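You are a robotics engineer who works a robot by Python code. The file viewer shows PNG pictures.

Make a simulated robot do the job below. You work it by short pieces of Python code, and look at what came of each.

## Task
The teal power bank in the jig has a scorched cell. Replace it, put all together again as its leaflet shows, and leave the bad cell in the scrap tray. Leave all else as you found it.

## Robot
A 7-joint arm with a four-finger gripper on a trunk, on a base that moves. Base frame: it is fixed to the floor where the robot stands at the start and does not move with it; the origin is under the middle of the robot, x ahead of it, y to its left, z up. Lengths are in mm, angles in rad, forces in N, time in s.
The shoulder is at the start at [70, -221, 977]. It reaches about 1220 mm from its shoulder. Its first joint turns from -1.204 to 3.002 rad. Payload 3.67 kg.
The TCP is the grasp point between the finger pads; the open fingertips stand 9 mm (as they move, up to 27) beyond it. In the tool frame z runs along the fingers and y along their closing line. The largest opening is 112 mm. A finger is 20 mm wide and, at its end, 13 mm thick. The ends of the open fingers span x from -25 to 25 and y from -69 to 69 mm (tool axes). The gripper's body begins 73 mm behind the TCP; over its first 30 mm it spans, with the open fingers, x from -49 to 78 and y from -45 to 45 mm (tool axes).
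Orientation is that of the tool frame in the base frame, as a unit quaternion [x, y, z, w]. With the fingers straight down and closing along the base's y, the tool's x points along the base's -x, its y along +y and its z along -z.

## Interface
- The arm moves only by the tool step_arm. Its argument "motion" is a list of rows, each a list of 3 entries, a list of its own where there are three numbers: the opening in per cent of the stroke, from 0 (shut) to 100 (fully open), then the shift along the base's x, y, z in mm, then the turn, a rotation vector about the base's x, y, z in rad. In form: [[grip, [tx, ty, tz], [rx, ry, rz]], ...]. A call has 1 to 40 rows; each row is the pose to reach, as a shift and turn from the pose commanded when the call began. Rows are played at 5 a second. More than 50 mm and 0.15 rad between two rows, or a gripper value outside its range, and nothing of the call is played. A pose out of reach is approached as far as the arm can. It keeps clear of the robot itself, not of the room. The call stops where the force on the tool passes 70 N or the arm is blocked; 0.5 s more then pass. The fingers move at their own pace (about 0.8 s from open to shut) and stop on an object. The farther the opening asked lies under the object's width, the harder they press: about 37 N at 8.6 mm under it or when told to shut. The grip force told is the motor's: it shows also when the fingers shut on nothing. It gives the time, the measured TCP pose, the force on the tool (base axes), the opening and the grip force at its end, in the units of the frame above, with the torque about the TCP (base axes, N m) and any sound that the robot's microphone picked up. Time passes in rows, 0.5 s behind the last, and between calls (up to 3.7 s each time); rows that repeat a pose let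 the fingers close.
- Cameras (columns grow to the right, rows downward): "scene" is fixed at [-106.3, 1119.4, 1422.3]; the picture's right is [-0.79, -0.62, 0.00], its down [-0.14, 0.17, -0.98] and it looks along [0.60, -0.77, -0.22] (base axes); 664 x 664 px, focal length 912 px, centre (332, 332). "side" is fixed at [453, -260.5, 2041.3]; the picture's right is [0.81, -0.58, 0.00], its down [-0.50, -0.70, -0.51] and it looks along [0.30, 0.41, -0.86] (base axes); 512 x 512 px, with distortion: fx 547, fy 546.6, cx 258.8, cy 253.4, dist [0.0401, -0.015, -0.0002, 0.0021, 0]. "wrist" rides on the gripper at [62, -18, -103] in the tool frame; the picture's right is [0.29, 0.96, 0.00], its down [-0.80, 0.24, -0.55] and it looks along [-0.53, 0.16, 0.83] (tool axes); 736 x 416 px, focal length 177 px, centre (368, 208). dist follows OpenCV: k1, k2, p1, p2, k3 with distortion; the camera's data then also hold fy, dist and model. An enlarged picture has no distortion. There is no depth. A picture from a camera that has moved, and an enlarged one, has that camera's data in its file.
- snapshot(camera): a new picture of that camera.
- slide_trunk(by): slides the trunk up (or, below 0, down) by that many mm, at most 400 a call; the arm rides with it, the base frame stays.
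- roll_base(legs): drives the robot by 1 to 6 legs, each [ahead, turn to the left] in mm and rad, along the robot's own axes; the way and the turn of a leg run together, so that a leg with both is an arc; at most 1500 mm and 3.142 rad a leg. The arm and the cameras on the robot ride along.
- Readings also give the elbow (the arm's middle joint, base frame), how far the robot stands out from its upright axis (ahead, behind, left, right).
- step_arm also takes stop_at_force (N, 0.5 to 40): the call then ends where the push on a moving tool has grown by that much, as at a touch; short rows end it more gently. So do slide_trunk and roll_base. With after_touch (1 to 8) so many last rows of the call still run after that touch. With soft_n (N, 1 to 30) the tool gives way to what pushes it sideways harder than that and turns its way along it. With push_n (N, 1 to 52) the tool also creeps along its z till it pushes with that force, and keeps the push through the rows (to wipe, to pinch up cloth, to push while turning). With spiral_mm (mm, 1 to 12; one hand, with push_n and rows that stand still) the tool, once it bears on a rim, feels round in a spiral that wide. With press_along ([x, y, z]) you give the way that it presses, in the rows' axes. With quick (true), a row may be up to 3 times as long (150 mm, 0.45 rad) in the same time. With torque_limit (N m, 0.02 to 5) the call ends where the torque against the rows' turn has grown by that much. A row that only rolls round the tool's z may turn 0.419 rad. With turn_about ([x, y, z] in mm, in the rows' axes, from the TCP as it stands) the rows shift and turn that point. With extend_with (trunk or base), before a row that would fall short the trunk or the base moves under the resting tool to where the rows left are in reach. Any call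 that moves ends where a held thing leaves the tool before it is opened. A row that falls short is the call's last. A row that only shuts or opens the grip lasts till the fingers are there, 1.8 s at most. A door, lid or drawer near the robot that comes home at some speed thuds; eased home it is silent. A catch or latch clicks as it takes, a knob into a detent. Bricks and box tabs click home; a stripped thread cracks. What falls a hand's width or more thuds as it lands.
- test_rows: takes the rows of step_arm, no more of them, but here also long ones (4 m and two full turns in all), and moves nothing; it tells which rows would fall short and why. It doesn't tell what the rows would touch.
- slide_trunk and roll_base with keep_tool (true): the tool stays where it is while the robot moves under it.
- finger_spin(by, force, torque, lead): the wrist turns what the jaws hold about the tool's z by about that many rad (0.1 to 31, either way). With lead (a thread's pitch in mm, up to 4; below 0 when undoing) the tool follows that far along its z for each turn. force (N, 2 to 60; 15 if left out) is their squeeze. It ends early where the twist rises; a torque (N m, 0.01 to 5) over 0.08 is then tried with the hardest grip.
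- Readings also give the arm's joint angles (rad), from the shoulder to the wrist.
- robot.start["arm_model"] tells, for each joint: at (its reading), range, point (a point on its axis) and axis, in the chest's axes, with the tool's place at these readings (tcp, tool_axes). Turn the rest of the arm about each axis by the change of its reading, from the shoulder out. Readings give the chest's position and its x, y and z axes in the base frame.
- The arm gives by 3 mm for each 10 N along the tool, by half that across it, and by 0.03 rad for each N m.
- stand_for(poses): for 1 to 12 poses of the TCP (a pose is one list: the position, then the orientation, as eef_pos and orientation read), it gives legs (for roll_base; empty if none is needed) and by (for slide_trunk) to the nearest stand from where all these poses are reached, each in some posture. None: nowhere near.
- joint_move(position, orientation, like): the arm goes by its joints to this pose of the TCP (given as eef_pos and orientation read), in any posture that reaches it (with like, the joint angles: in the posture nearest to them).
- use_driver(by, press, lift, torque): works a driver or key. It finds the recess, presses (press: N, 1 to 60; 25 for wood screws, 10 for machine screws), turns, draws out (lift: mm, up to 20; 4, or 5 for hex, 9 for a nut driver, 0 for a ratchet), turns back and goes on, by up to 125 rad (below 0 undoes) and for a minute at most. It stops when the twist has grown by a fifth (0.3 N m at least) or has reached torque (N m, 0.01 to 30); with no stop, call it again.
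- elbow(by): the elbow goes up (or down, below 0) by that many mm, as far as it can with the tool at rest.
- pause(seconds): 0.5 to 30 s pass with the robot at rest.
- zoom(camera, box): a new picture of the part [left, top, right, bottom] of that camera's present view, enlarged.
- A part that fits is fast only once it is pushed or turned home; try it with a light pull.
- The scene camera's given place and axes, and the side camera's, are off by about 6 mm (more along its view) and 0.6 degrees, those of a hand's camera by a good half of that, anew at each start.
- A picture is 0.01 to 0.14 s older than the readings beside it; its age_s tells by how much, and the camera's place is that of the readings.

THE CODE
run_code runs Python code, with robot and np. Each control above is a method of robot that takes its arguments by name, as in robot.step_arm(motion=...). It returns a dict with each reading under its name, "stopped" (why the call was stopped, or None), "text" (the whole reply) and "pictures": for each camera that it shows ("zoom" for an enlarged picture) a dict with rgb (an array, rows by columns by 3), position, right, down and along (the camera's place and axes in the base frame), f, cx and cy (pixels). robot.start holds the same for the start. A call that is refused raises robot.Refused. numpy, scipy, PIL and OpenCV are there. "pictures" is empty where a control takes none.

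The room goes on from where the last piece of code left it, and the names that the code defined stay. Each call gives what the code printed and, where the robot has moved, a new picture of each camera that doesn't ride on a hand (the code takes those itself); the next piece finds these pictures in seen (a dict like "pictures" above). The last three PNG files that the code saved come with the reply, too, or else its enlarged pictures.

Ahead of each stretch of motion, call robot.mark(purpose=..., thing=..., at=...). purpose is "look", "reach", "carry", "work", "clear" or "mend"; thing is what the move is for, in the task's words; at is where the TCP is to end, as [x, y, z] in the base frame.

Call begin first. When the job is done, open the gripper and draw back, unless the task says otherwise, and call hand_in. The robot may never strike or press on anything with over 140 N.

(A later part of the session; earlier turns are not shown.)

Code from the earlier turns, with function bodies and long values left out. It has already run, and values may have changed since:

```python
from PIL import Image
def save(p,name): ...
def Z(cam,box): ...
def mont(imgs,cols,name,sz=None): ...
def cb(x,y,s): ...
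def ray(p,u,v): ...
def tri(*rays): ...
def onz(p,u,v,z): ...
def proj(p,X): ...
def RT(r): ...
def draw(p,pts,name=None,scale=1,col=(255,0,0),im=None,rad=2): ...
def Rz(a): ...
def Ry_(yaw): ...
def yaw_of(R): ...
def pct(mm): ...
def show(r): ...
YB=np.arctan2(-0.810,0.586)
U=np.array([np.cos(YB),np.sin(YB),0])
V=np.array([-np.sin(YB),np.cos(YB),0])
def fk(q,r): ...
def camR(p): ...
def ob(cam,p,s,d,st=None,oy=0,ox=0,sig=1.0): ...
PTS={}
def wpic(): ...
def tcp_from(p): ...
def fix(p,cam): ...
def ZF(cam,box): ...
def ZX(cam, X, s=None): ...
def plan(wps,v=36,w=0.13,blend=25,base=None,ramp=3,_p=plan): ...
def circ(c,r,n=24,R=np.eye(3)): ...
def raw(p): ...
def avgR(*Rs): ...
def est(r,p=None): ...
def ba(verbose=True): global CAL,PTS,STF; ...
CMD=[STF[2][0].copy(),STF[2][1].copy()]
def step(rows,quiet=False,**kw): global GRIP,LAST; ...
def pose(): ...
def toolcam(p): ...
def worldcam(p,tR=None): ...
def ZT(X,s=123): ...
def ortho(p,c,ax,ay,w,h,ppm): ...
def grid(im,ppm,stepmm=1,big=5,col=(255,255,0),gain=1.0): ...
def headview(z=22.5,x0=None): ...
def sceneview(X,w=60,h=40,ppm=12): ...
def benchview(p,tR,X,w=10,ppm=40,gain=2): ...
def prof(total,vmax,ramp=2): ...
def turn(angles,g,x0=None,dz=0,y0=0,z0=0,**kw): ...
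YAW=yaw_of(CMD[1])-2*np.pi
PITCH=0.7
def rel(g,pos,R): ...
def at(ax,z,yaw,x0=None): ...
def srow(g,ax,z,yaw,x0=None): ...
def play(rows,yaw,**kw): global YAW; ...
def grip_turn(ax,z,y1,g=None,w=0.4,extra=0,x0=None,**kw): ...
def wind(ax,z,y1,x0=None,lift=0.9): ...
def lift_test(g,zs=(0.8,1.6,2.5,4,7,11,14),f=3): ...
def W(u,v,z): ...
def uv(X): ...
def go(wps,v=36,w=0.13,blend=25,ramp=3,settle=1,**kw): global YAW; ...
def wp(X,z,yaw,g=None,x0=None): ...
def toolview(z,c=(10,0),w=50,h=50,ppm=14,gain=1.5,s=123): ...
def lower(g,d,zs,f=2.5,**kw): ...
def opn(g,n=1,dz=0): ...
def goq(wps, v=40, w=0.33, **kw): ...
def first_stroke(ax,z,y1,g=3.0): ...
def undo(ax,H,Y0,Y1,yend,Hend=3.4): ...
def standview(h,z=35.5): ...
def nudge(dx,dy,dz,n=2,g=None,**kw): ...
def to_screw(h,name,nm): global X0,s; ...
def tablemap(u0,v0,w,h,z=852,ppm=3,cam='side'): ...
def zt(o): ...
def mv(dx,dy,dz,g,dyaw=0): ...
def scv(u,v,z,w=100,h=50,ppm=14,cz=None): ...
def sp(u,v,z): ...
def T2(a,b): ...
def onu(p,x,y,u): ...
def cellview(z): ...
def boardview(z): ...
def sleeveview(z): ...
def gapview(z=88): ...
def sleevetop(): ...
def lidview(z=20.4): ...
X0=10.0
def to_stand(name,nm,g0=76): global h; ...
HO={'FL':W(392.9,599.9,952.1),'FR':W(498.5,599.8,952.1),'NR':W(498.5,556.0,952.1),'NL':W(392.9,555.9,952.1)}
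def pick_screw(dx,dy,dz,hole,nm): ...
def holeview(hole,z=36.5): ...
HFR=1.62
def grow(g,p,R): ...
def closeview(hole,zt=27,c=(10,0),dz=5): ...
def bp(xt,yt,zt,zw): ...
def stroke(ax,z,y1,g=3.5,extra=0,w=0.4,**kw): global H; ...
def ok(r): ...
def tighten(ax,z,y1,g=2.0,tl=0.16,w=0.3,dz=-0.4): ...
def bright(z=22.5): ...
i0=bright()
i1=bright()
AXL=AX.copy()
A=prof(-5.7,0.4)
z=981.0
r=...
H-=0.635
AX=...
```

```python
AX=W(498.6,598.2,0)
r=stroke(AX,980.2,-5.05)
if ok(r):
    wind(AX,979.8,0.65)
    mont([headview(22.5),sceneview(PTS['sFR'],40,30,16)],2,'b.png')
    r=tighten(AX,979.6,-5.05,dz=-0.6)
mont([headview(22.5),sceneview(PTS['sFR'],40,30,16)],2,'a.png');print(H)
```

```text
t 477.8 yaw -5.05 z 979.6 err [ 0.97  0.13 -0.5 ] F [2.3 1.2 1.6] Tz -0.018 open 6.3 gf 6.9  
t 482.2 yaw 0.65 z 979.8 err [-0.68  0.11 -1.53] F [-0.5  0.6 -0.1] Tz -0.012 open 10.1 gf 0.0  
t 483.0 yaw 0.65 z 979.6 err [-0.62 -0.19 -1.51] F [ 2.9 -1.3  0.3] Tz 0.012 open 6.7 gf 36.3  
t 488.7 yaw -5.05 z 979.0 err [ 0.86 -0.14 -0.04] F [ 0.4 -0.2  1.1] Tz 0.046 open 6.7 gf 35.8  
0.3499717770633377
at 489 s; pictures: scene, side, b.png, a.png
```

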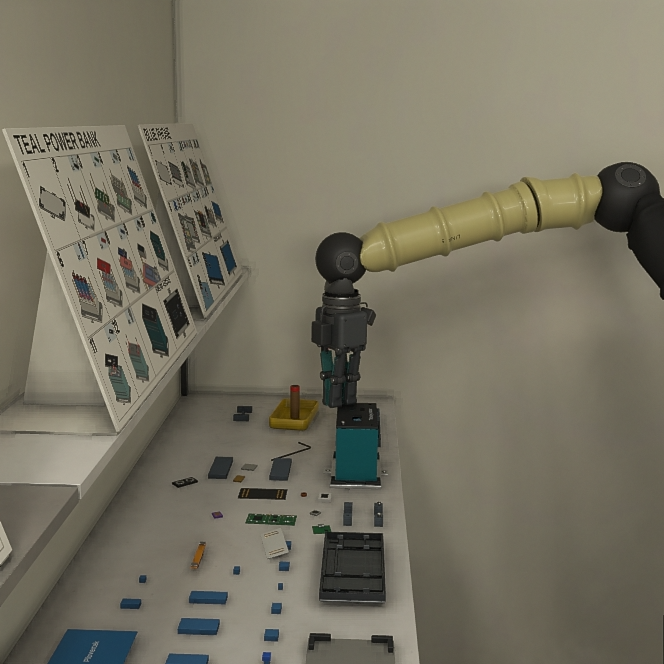

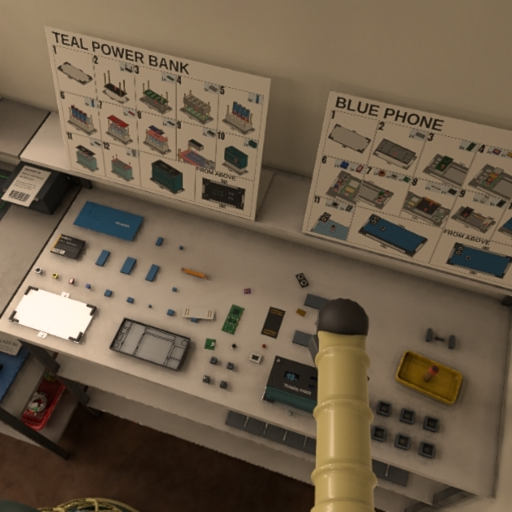

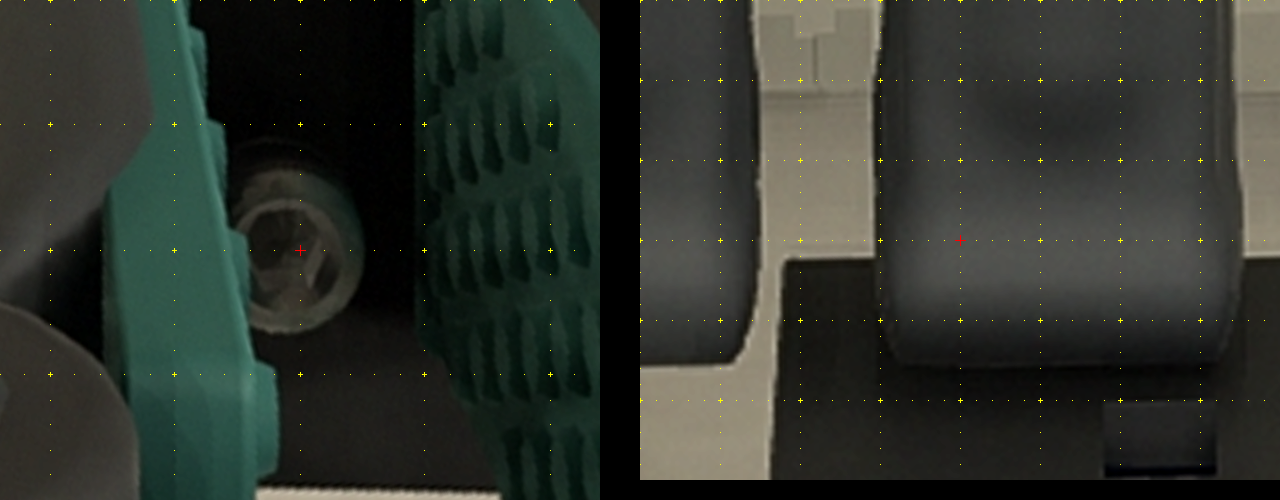

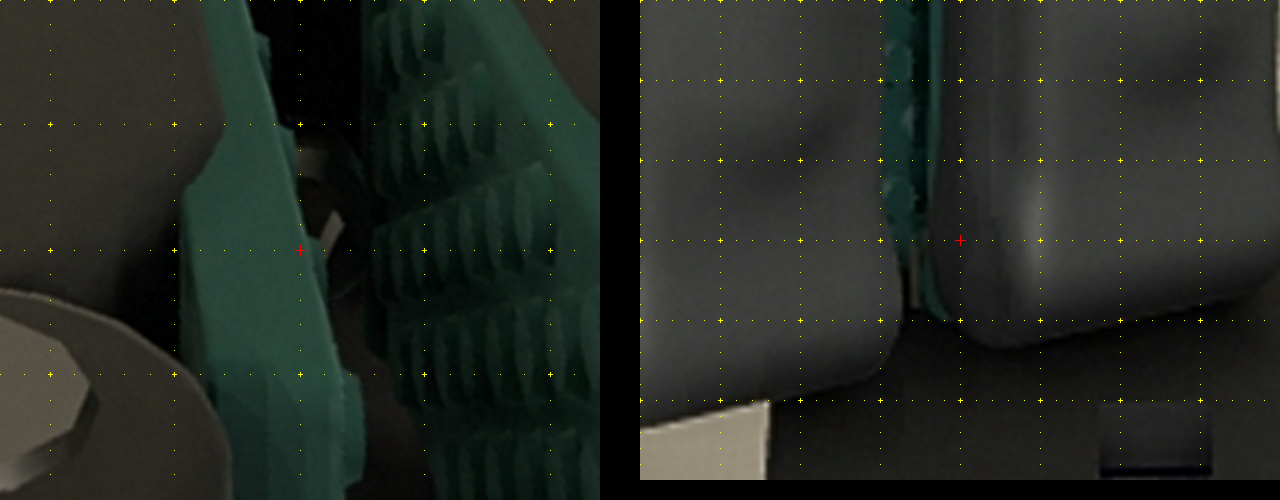

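```python
AX=W(498.7,598.6,0)
wind(AX,979.2,-2.5)
i0=bright()
A=prof(-4.09-YAW,0.14)
r=play([srow(1.0,AX,979.0,YAW)]*2+[srow(1.0,AX,978.8,YAW+a) for a in A],-4.09,torque_limit=0.2)
i1=bright()
mont([i0,i1,sceneview(PTS['sFR'],40,30,16)],3,'a.png');print(r['ft_torque'])
```

```text
t 491.4 yaw -2.50 z 979.2 err [ 0.93 -0.24 -0.46] F [ 0.  -0.1  0.2] Tz 0.031 open 10.0 gf 0.0  
t 495.9 yaw -4.09 z 978.8 err [ 0.34 -0.16  0.22] F [-0.7 -0.9  0. ] Tz 0.011 open 6.4 gf 36.1  
[-0.01, -0.02, 0.0]
at 496 s; pictures: scene, side, a.png
```

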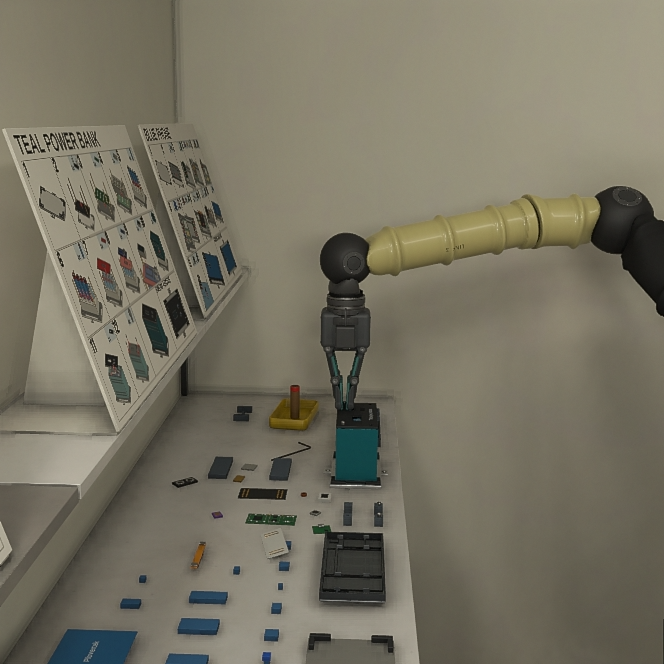

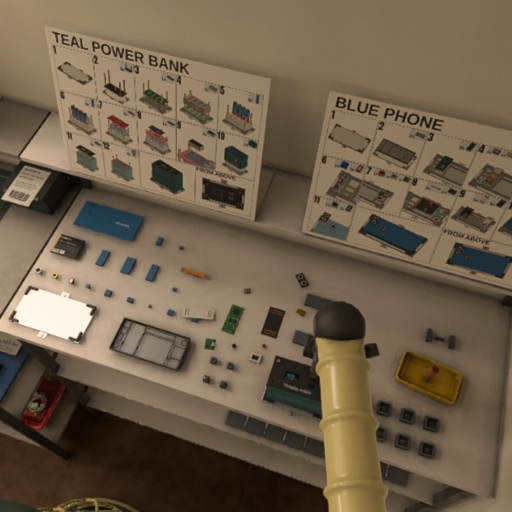

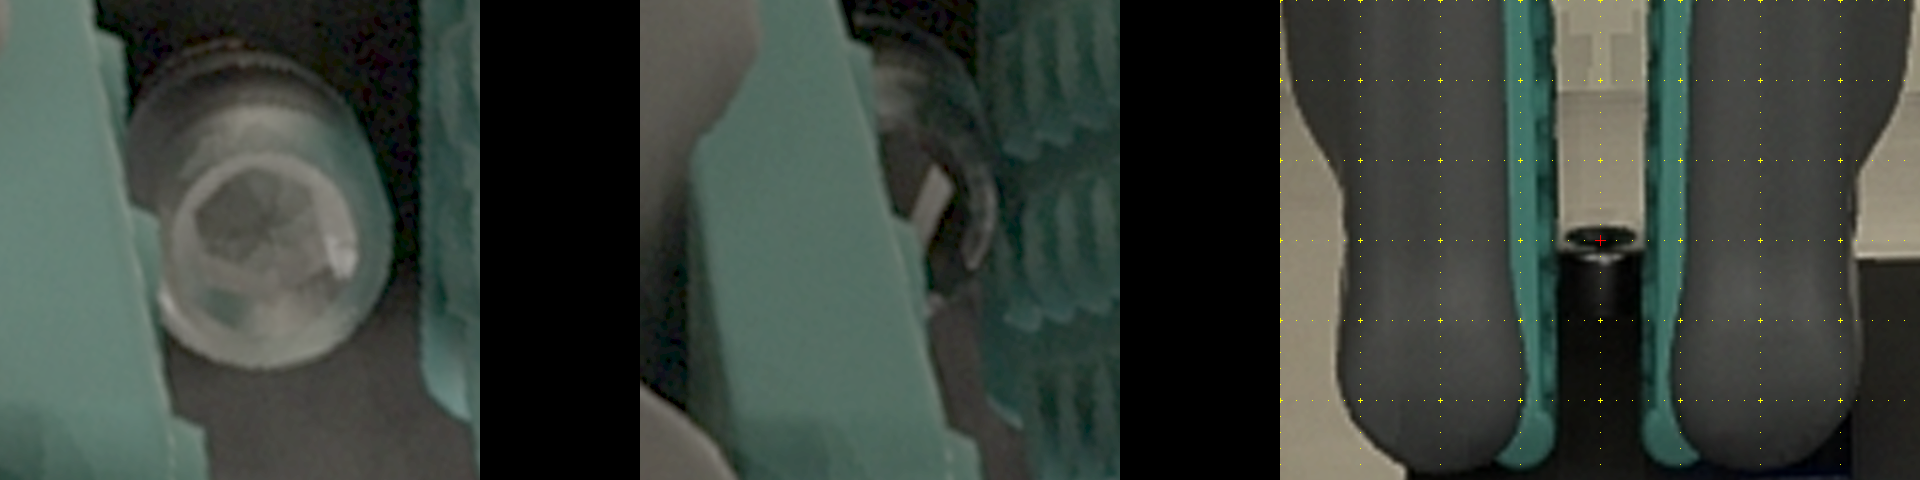

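```python
A=prof(-0.55,0.1)
r=play([srow(1.0,AX,978.6,YAW+a) for a in A],YAW-0.55,torque_limit=0.08)
i2=bright()
mont([i1,i2],2,'a.png');print(r['ft_torque'])
```

```text
t 497.6 yaw -4.50 z 978.0 err [0. 0. 0.] F [ 0.  -1.2  1.1] Tz 0.013 open 6.1 gf 35.9 stopped in row 7: the torque grew by the amount asked; the commanded pose is now the measured one ['stopped in row 7: the torque grew by the amount asked; the commanded pose is now the measured one']
[0.01, -0.02, 0.01]
at 498 s; pictures: scene, side, a.png
```

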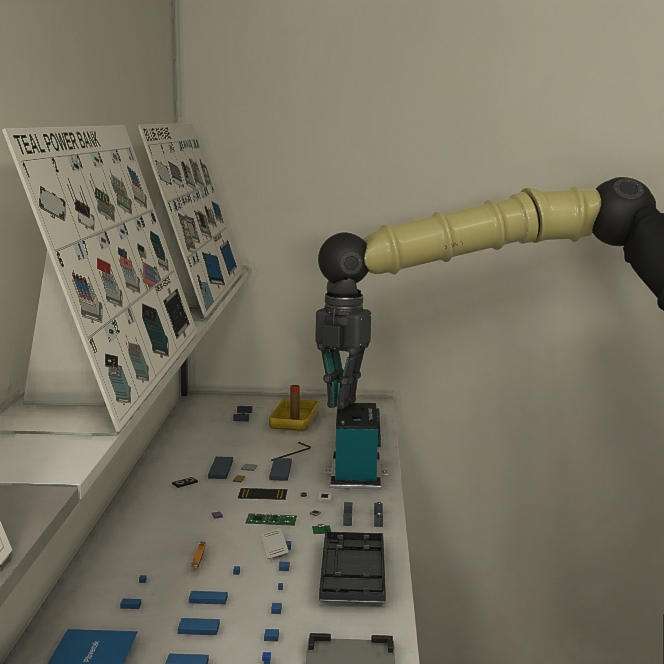

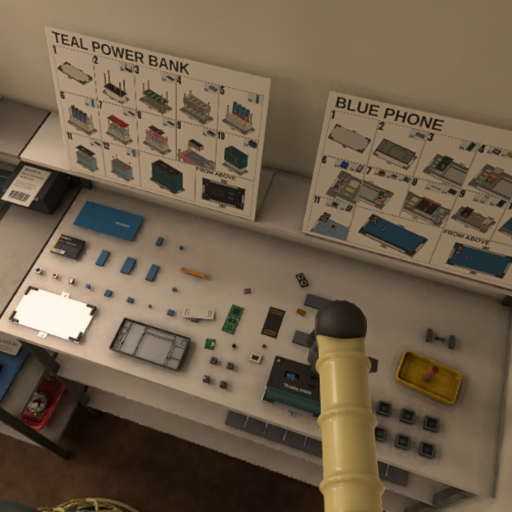

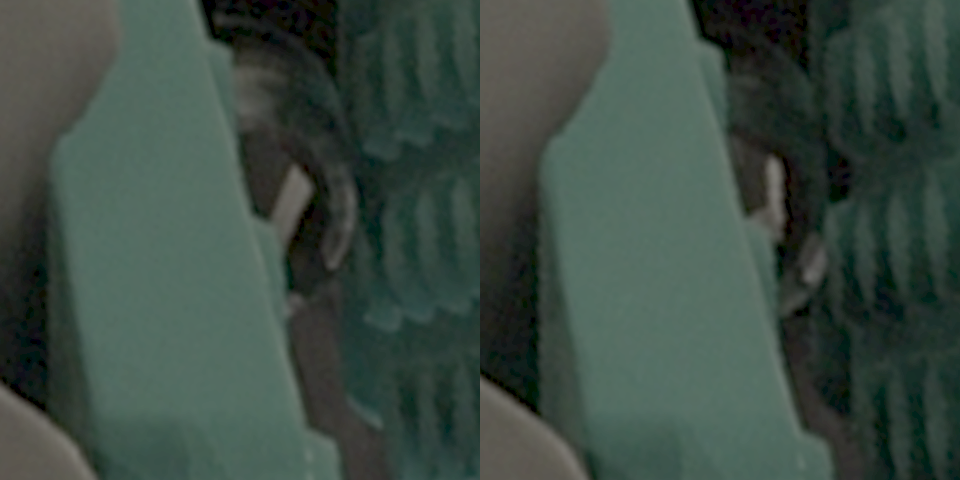

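```python
robot.mark(purpose='clear',thing='far right lid screw',at=(CMD[0]+[0,0,20]).tolist())
play([mv(0,0,0.3,14),mv(0,0,1.3,14)],YAW)
to_stand('hNR','third lid screw',g0=14)
Image.fromarray(tablemap(445,578,140,90,952.1,9)).save('a.png')
```

```text
t 498.7 yaw -4.50 z 979.3 err [ 0.   -0.72  0.87] F [-0.2  0.2  0. ] Tz 0.042 open 13.9 gf 0.1  
t 502.9 yaw -0.94 z 893.5 err [-0.14  1.03 -0.32] F [-0.5  0.2  0.3] Tz -0.003 open 13.9 gf 0.1
at 503 s; pictures: scene, side, b.png, a.png
```

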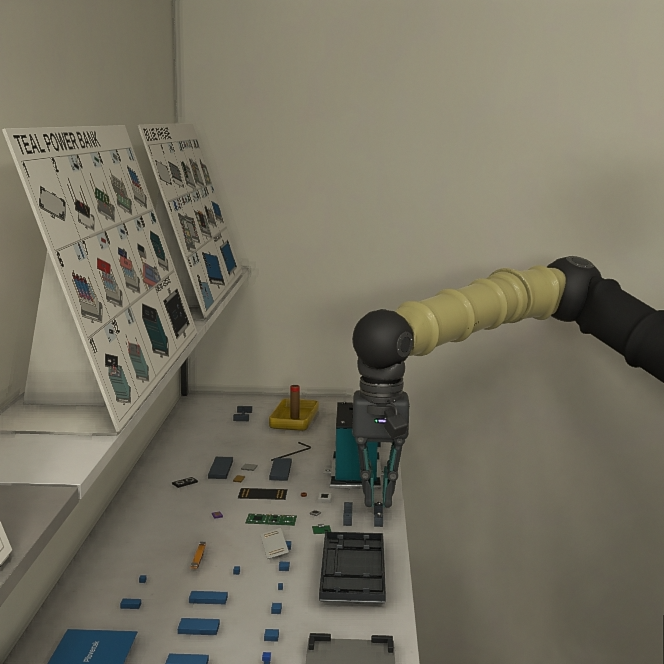

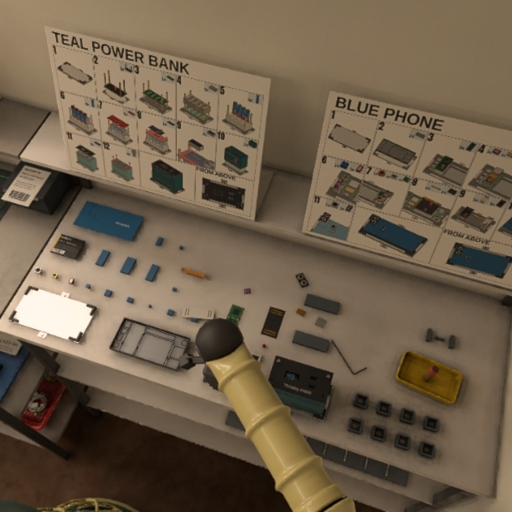

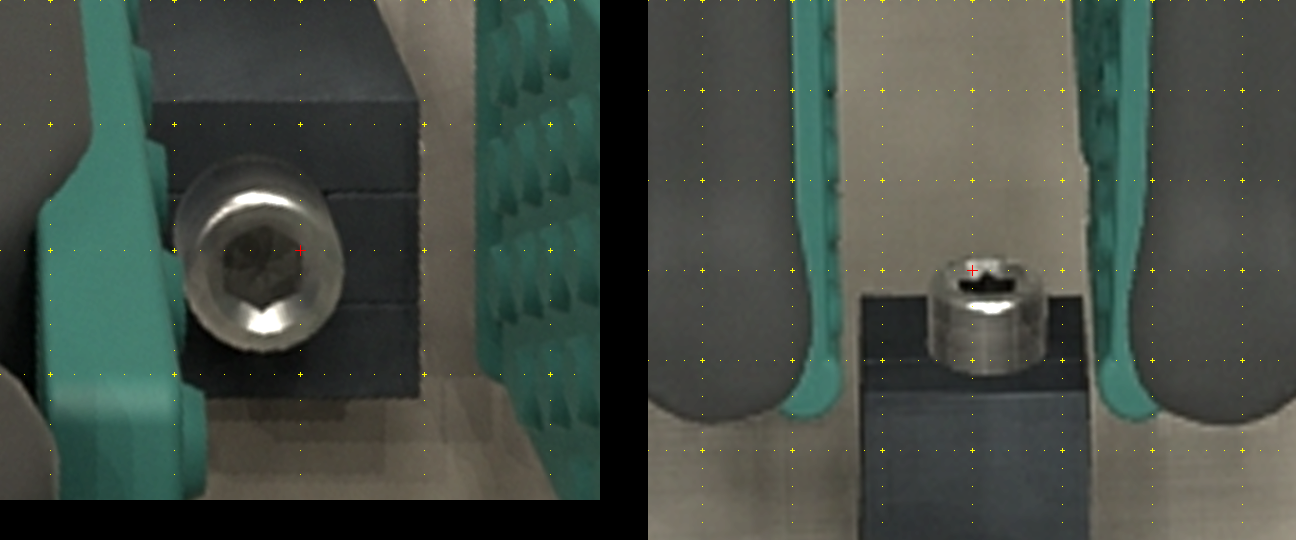

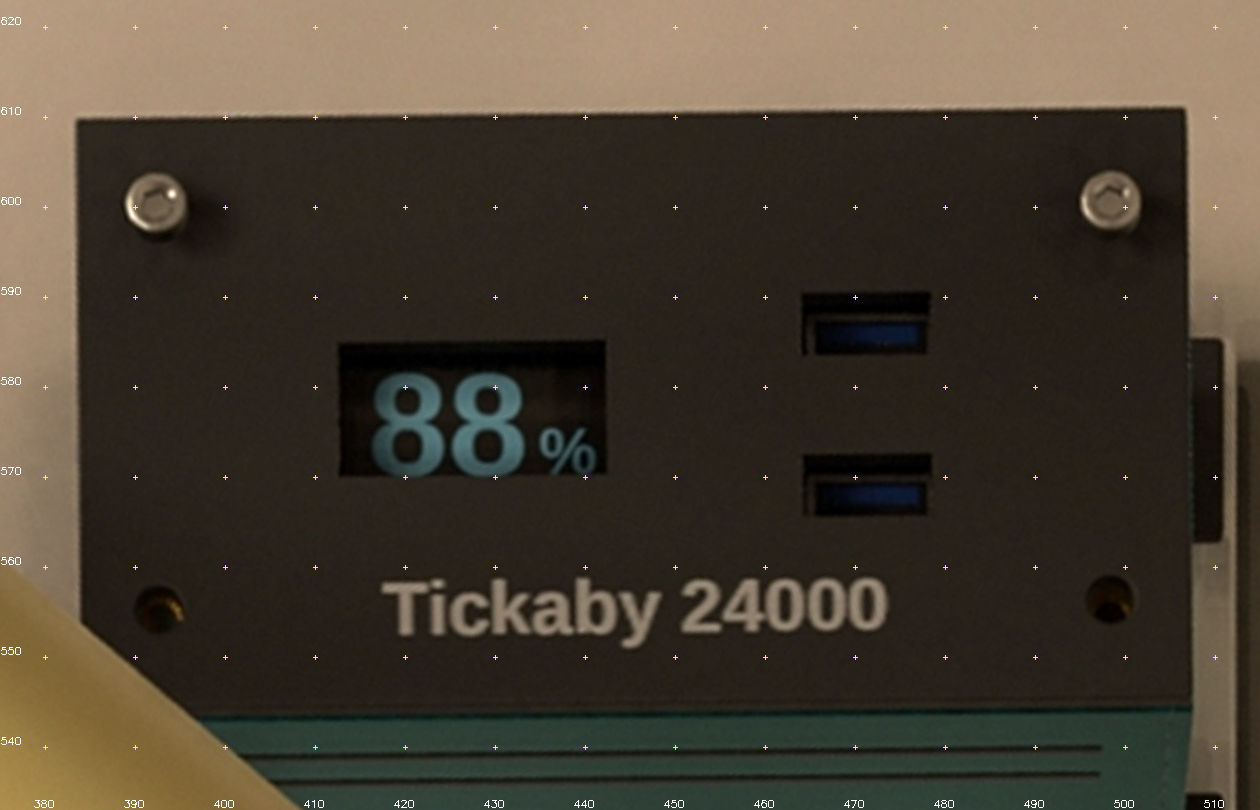

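```python
HO['NR']=W(498.5,555.8,952.1);HO['NL']=W(392.7,555.2,952.1)
r=play([mv(-1.0,-1.2,-2.0,10),mv(-1.0,-1.2,-2.9,9),mv(-1.0,-1.2,-2.9,9)],YAW)
mont([headview(22.7),sceneview(PTS['hNR']+[0,0,4],36,30,18)],2,'b.png')
```

```text
t 503.6 yaw -0.94 z 890.6 err [-0.03  1.76  1.24] F [ 0.3 -0.8 -0.2] Tz -0.002 open 9.8 gf 0.1
at 504 s; pictures: scene, side, b.png
```

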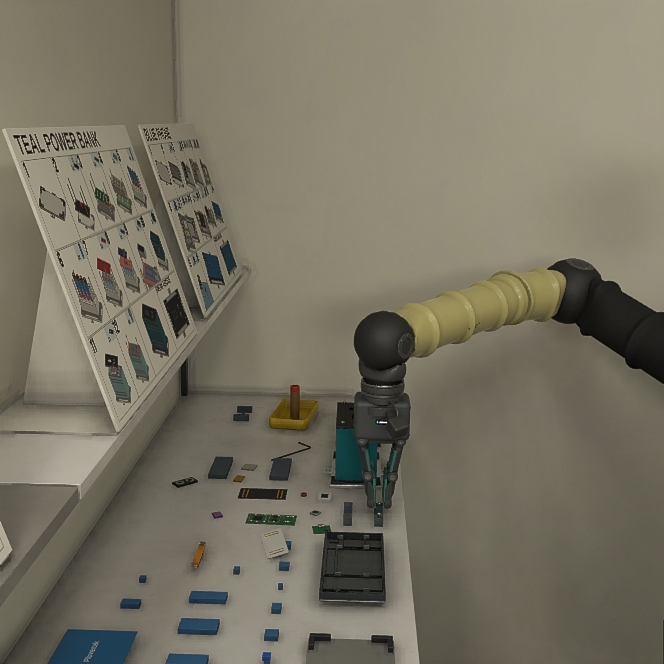

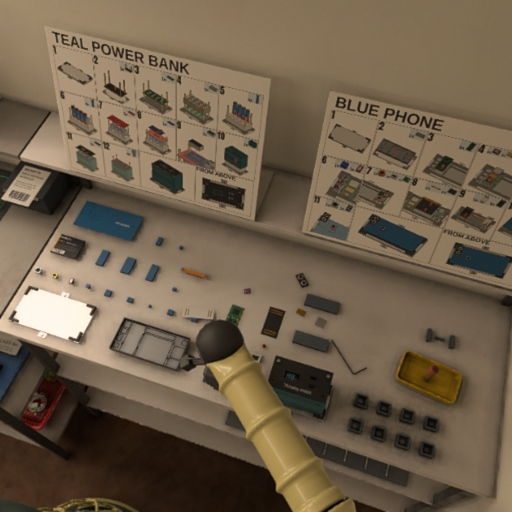

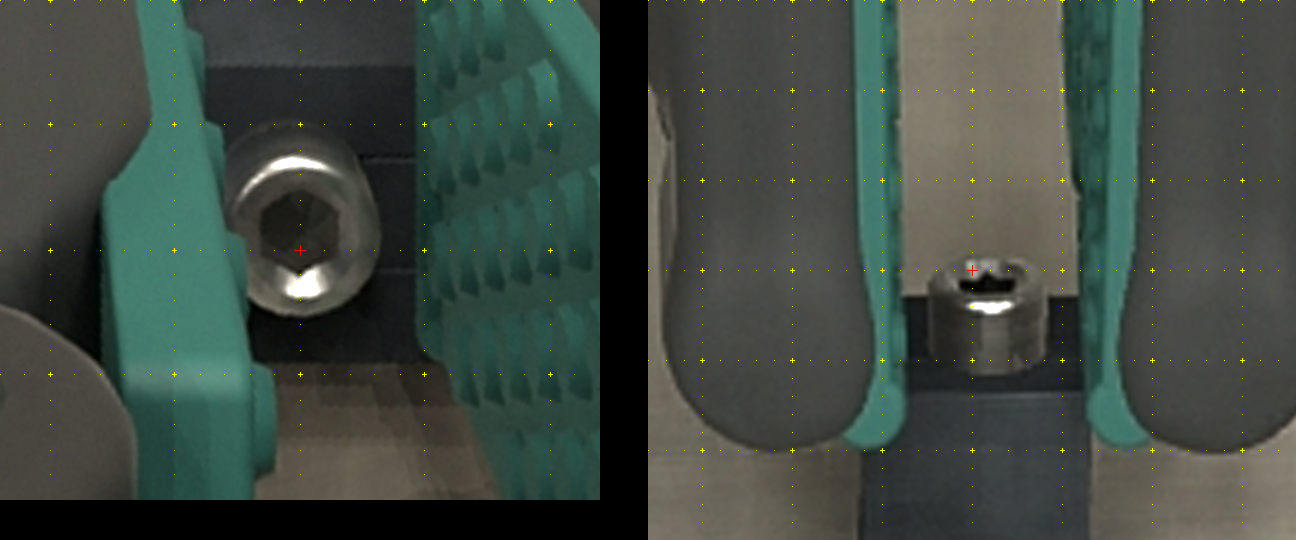

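```python
r=play([mv(0,0.1,-1.0,9),mv(0,0.1,-1.0,3.5),mv(0,0.1,-1.0,3.5),mv(0,0.1,-1.0,3.5)],YAW)
mont([headview(22.7),sceneview(PTS['hNR']+[0,0,4],36,30,18)],2,'b.png')
```

```text
t 504.6 yaw -0.94 z 889.6 err [-0.47  0.84  1.61] F [ 0.1 -1.3  0.2] Tz -0.007 open 5.9 gf 6.4
at 505 s; pictures: scene, side, b.png
```

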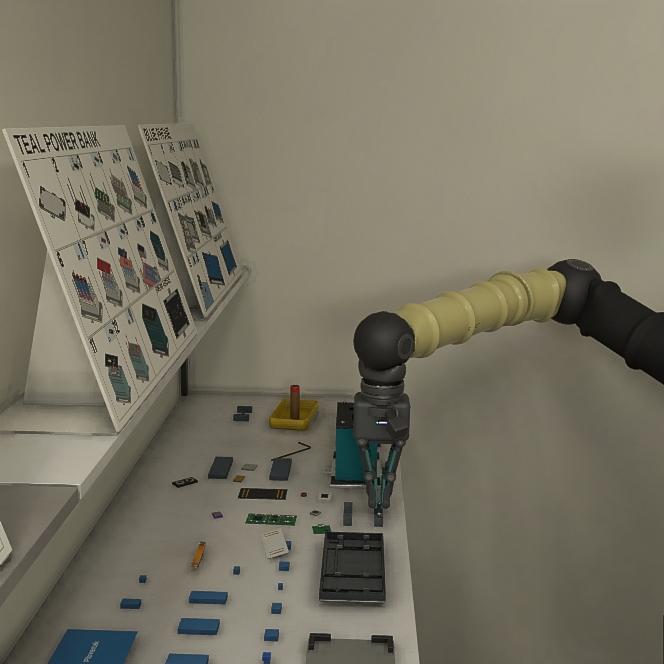

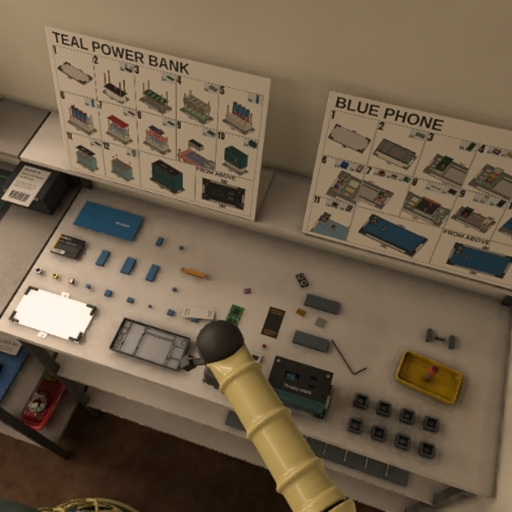

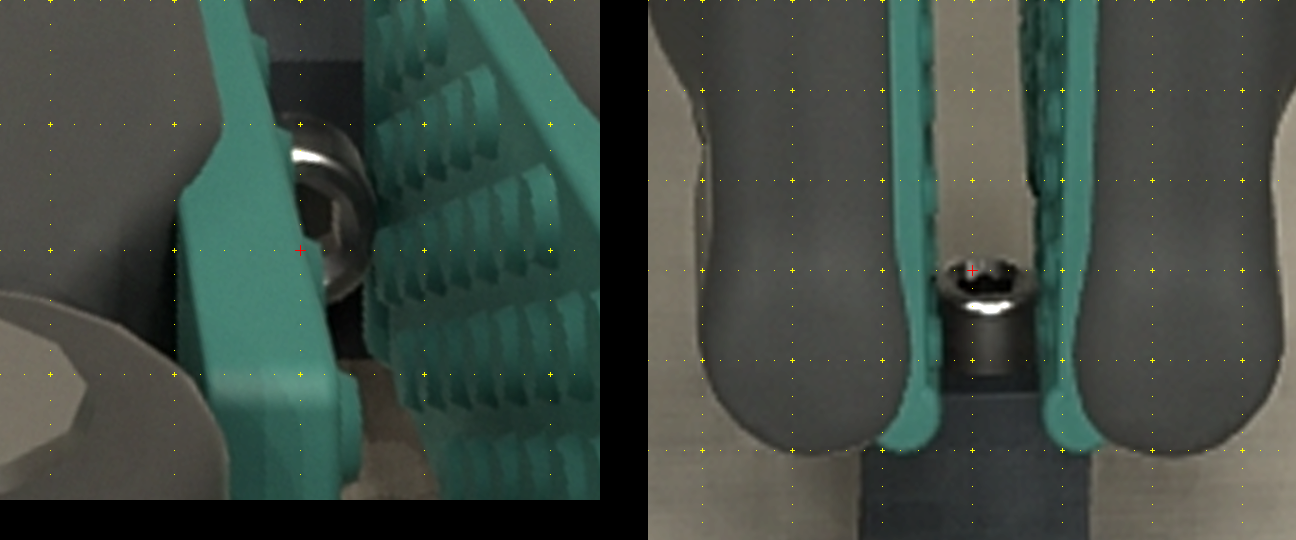

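```python
def carry(hole,nm):
    X=HO[hole];robot.mark(purpose='carry',thing=nm,at=at(X,981.6,YB)[0].tolist())
    q0=CMD[0]+CMD[1]@np.array([X0,0,0])
    r=go([wp(q0,950,YB),wp(W(325,(uv(q0)[1]+uv(X)[1])/2,0),1004,YB),wp(X,1006,YB),wp(X,988.5,YB)],blend=14,settle=2)
    closeview(hole,dz=7)
carry('NR','third lid screw')
```

```text
t 507.5 yaw -0.94 z 988.5 err [-1.12 -0.42  1.52] F [-0.9 -1.4 -1. ] Tz -0.035 open 5.9 gf 6.1
at 508 s; pictures: scene, side, a.png
```

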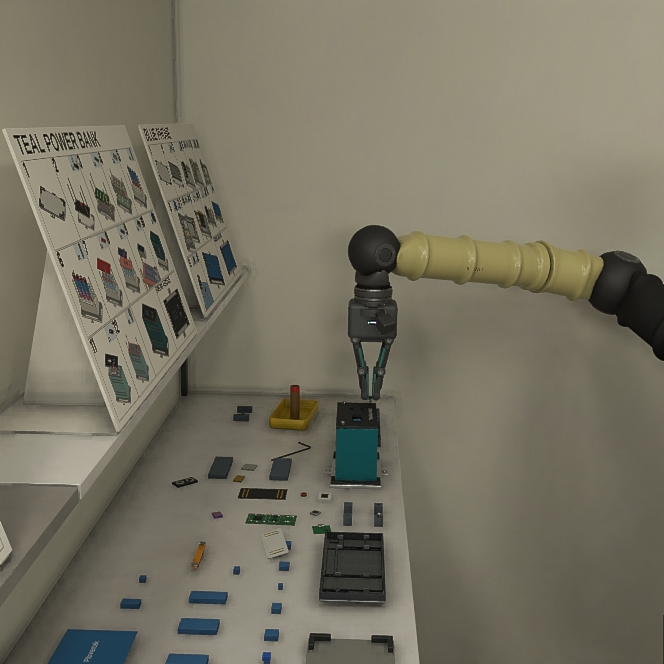

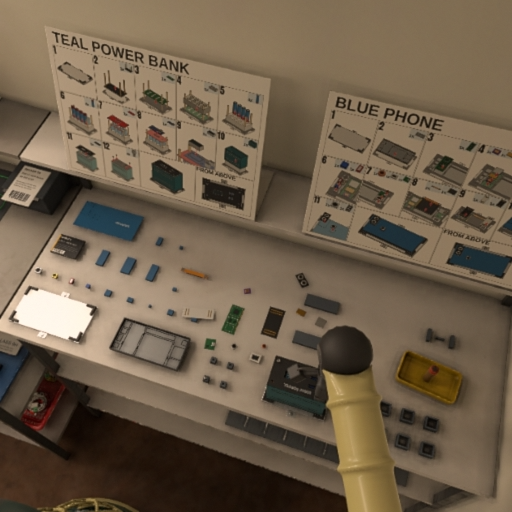

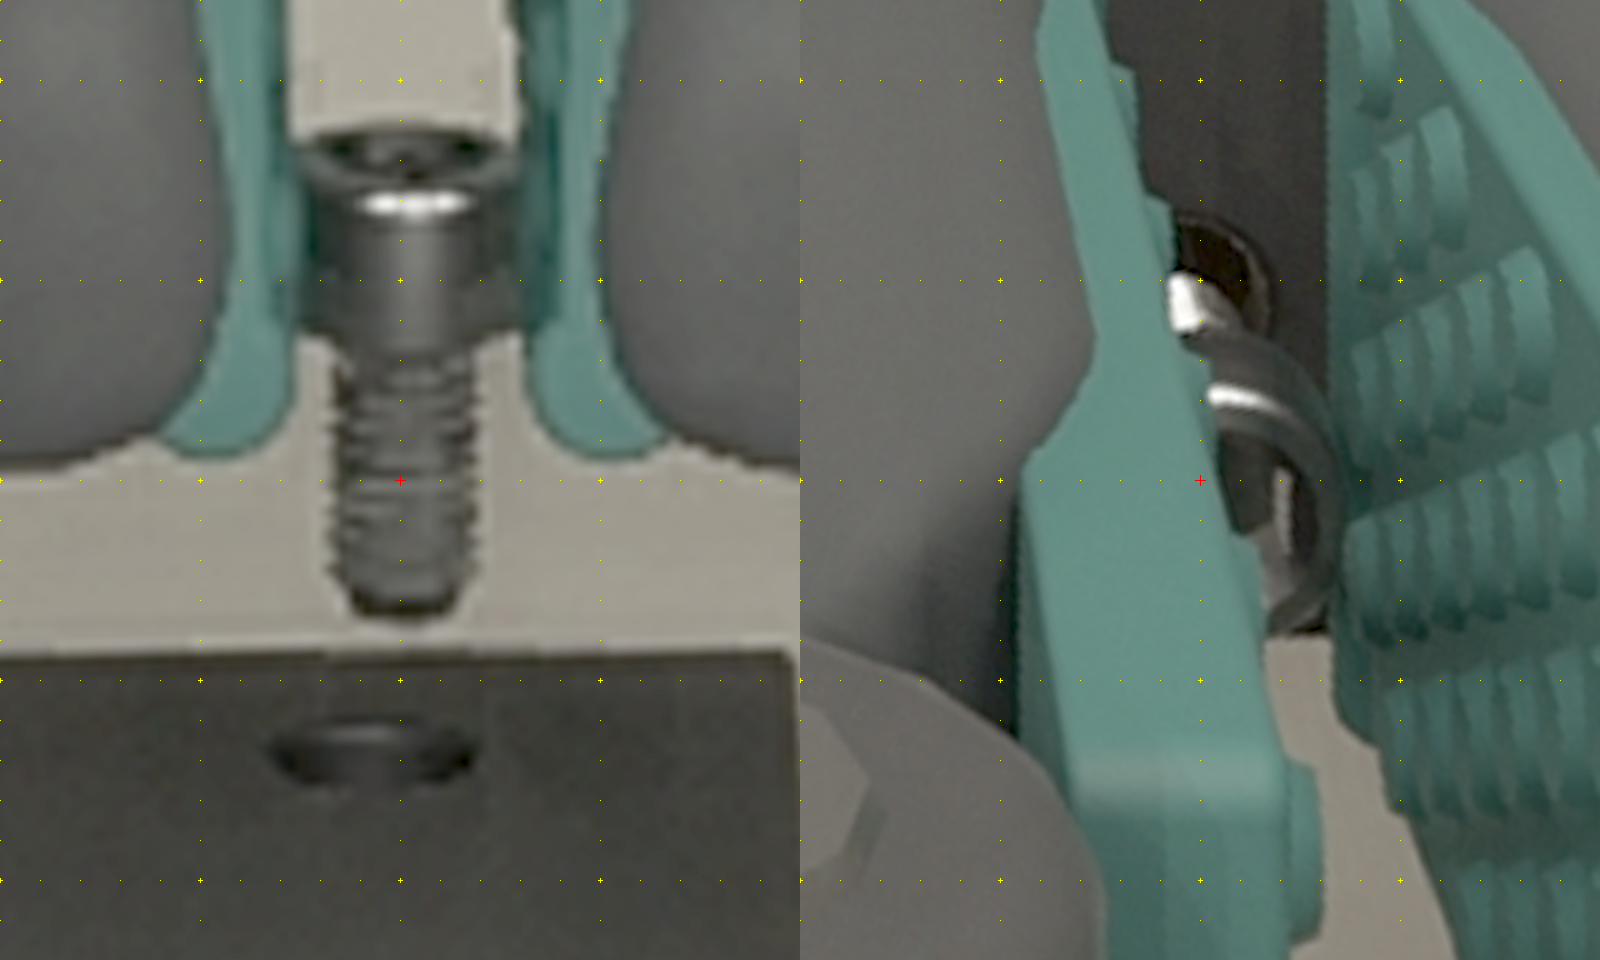

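```python
d=0.8*U+0.35*V
r=lower(3.5,d,(1.2,2.6,3.6,4.4,5.3,6.2,6.9,7.5,8.0),f=2.5)
closeview('NR')
```

```text
t 509.8 yaw -0.94 z 982.0 err [0. 0. 0.] F [-0.4 -2.3  1. ] Tz 0.013 open 5.9 gf 6.3 stopped in row 9: the force on the tool changed by as much as was asked; the commanded pose now lies on the row's line, as far along as the tool got ["stopped in row 9: the force on the tool changed by as much as was asked; the commanded pose now lies on the row's line, as far along as the tool got"]
at 510 s; pictures: scene, side, a.png
```

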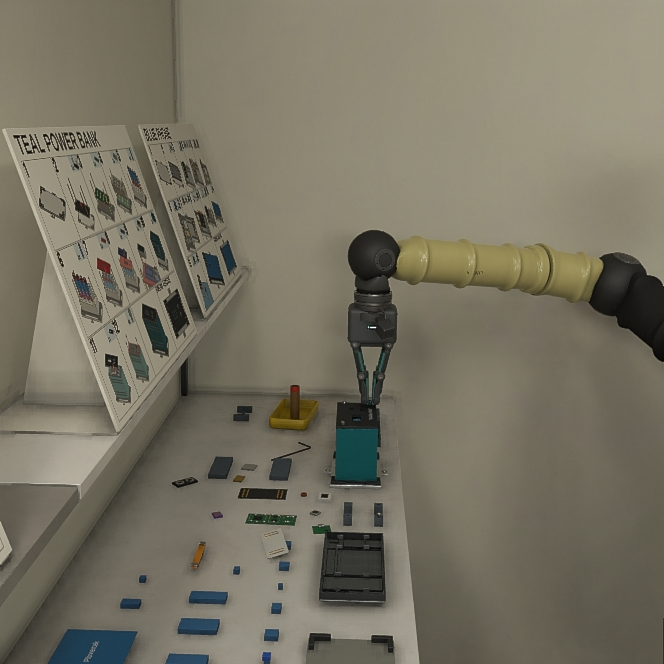

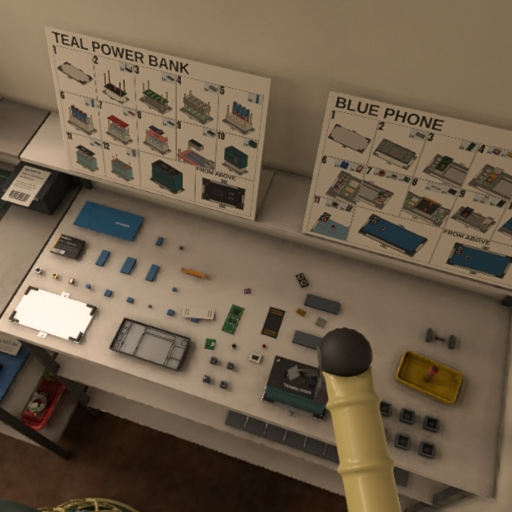

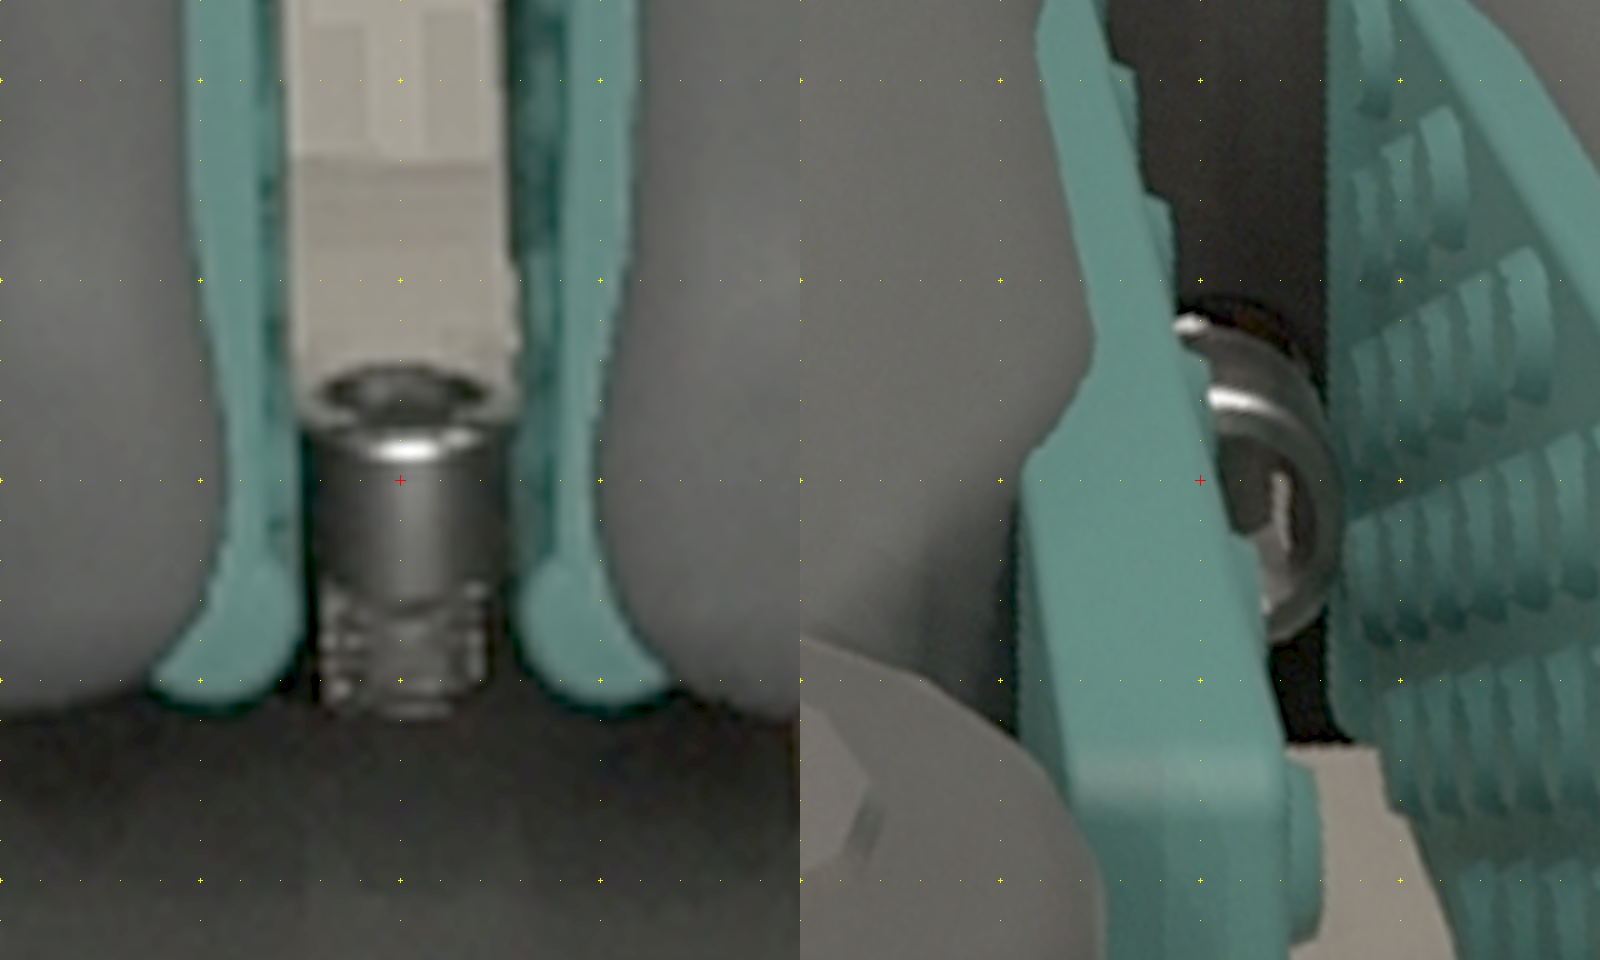

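```python
AX=CMD[0]+CMD[1]@np.array([10.6,0,0])+np.array([-0.05,-0.3,0]);print(uv(AX));H=3.25
robot.mark(purpose='work',thing='near right lid screw',at=at(AX,978.8,-4.09)[0].tolist())
A=np.r_[0,-0.06,-0.2,-0.2+prof(-4.85-YAW+0.2,0.36)];z=CMD[0][2]-0.4
r=play([srow(3.5,AX,z+a*PITCH/2/np.pi,YAW+a,10.6) for a in A],-4.85,quick=True);H-=0.435
if ok(r):
    wind(AX,978.6+H,-0.15)
    mont([headview(22.5),sceneview(PTS['sNR'],40,30,16)],2,'a.png')
```

```text
[498.57 555.04 982.01]
t 513.5 yaw -4.85 z 981.2 err [ 1.17 -0.22  0.45] F [-1.1 -2.7 -1.7] Tz -0.013 open 5.9 gf 6.1  
t 517.3 yaw -0.15 z 981.4 err [ 0.72  1.25 -0.3 ] F [-0.3 -0.7 -0.6] Tz 0.003 open 9.9 gf 0.0
at 517 s; pictures: scene, side, a.png
```

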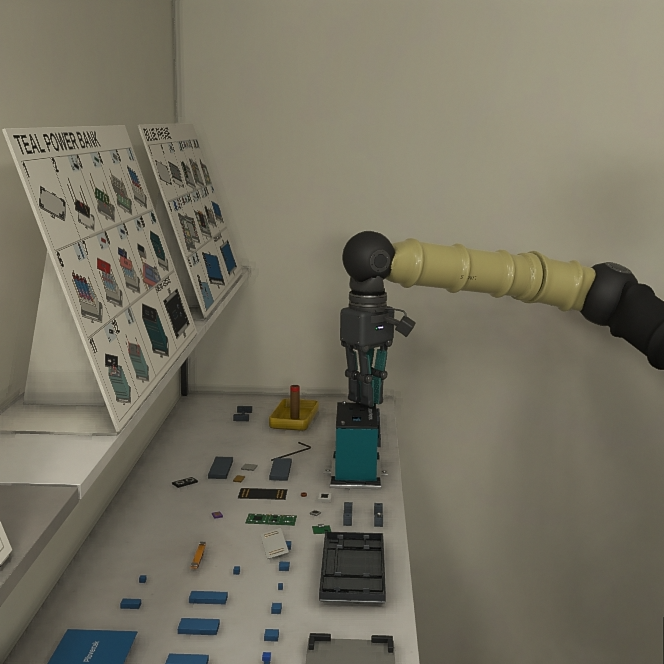

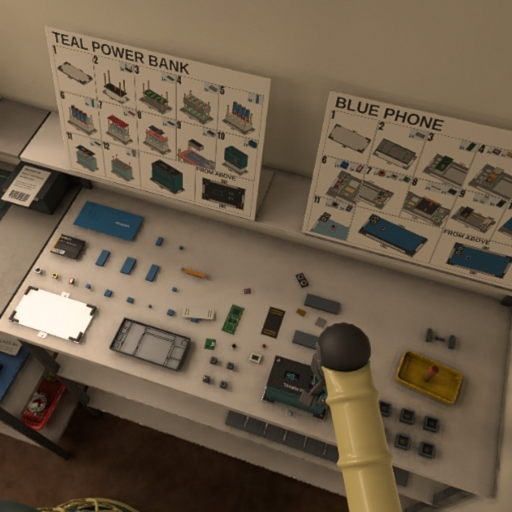

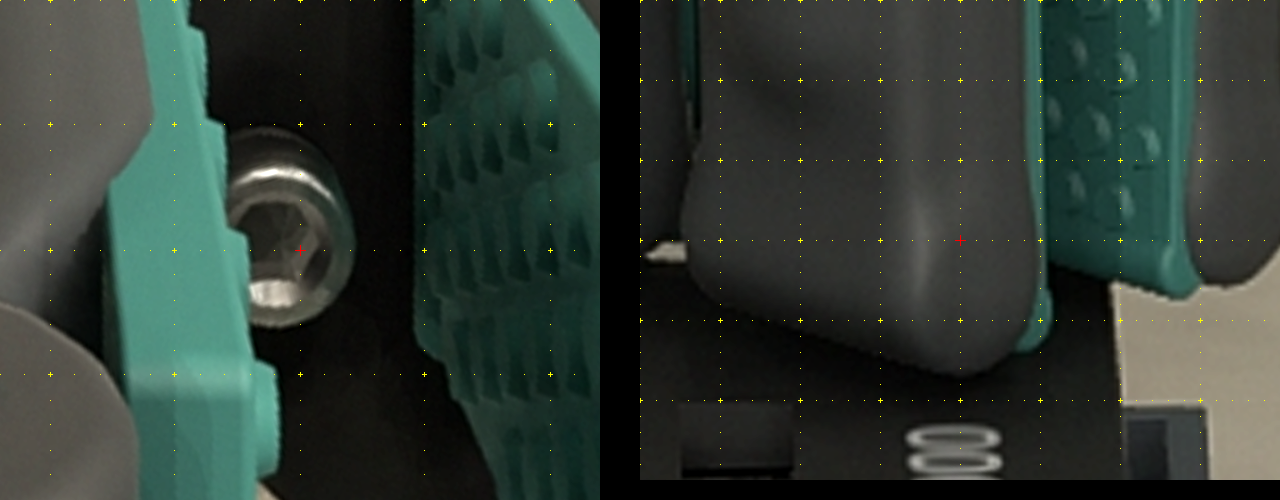

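```python
AX=W(499.0,554.6,0)
r=stroke(AX,978.7+H,-4.85)
for y1 in (-4.85,-4.85,-4.09):
    if not ok(r): break
    wind(AX,978.8+H,-0.15);r=stroke(AX,978.8+H,y1)
print(H)
mont([headview(22.5),sceneview(PTS['sNR'],40,30,16)],2,'a.png')
```

```text
t 521.2 yaw -4.85 z 981.0 err [ 2.51 -0.62 -0.96] F [-2.3  1.6 -1. ] Tz 0.045 open 6.7 gf 34.5  
t 525.2 yaw -0.15 z 981.1 err [1.44 1.66 0.99] F [-0.3 -0.1  0. ] Tz -0.031 open 10.0 gf 0.1  
t 529.1 yaw -4.85 z 980.6 err [1.13 1.26 0.2 ] F [-0.4 -0.9 -0.6] Tz 0.003 open 5.8 gf 7.1  
t 533.0 yaw -0.15 z 980.6 err [1.95 0.32 0.96] F [ 0.6 -0.3 -0.2] Tz -0.032 open 10.0 gf 0.1  
t 536.9 yaw -4.85 z 980.0 err [1.83 1.55 0.64] F [-3.  -1.8  0.4] Tz -0.013 open 6.4 gf 35.0  
t 540.8 yaw -0.15 z 980.0 err [-0.18  1.53 -0.19] F [ 0.1  0.1 -0.1] Tz -0.009 open 9.9 gf 0.1  
t 544.3 yaw -4.09 z 979.6 err [ 0.85  0.22 -0.59] F [-0.6 -3.9  0.7] Tz 0.038 open 5.9 gf 6.7  
0.8051913786355458
at 544 s; pictures: scene, side, a.png
```

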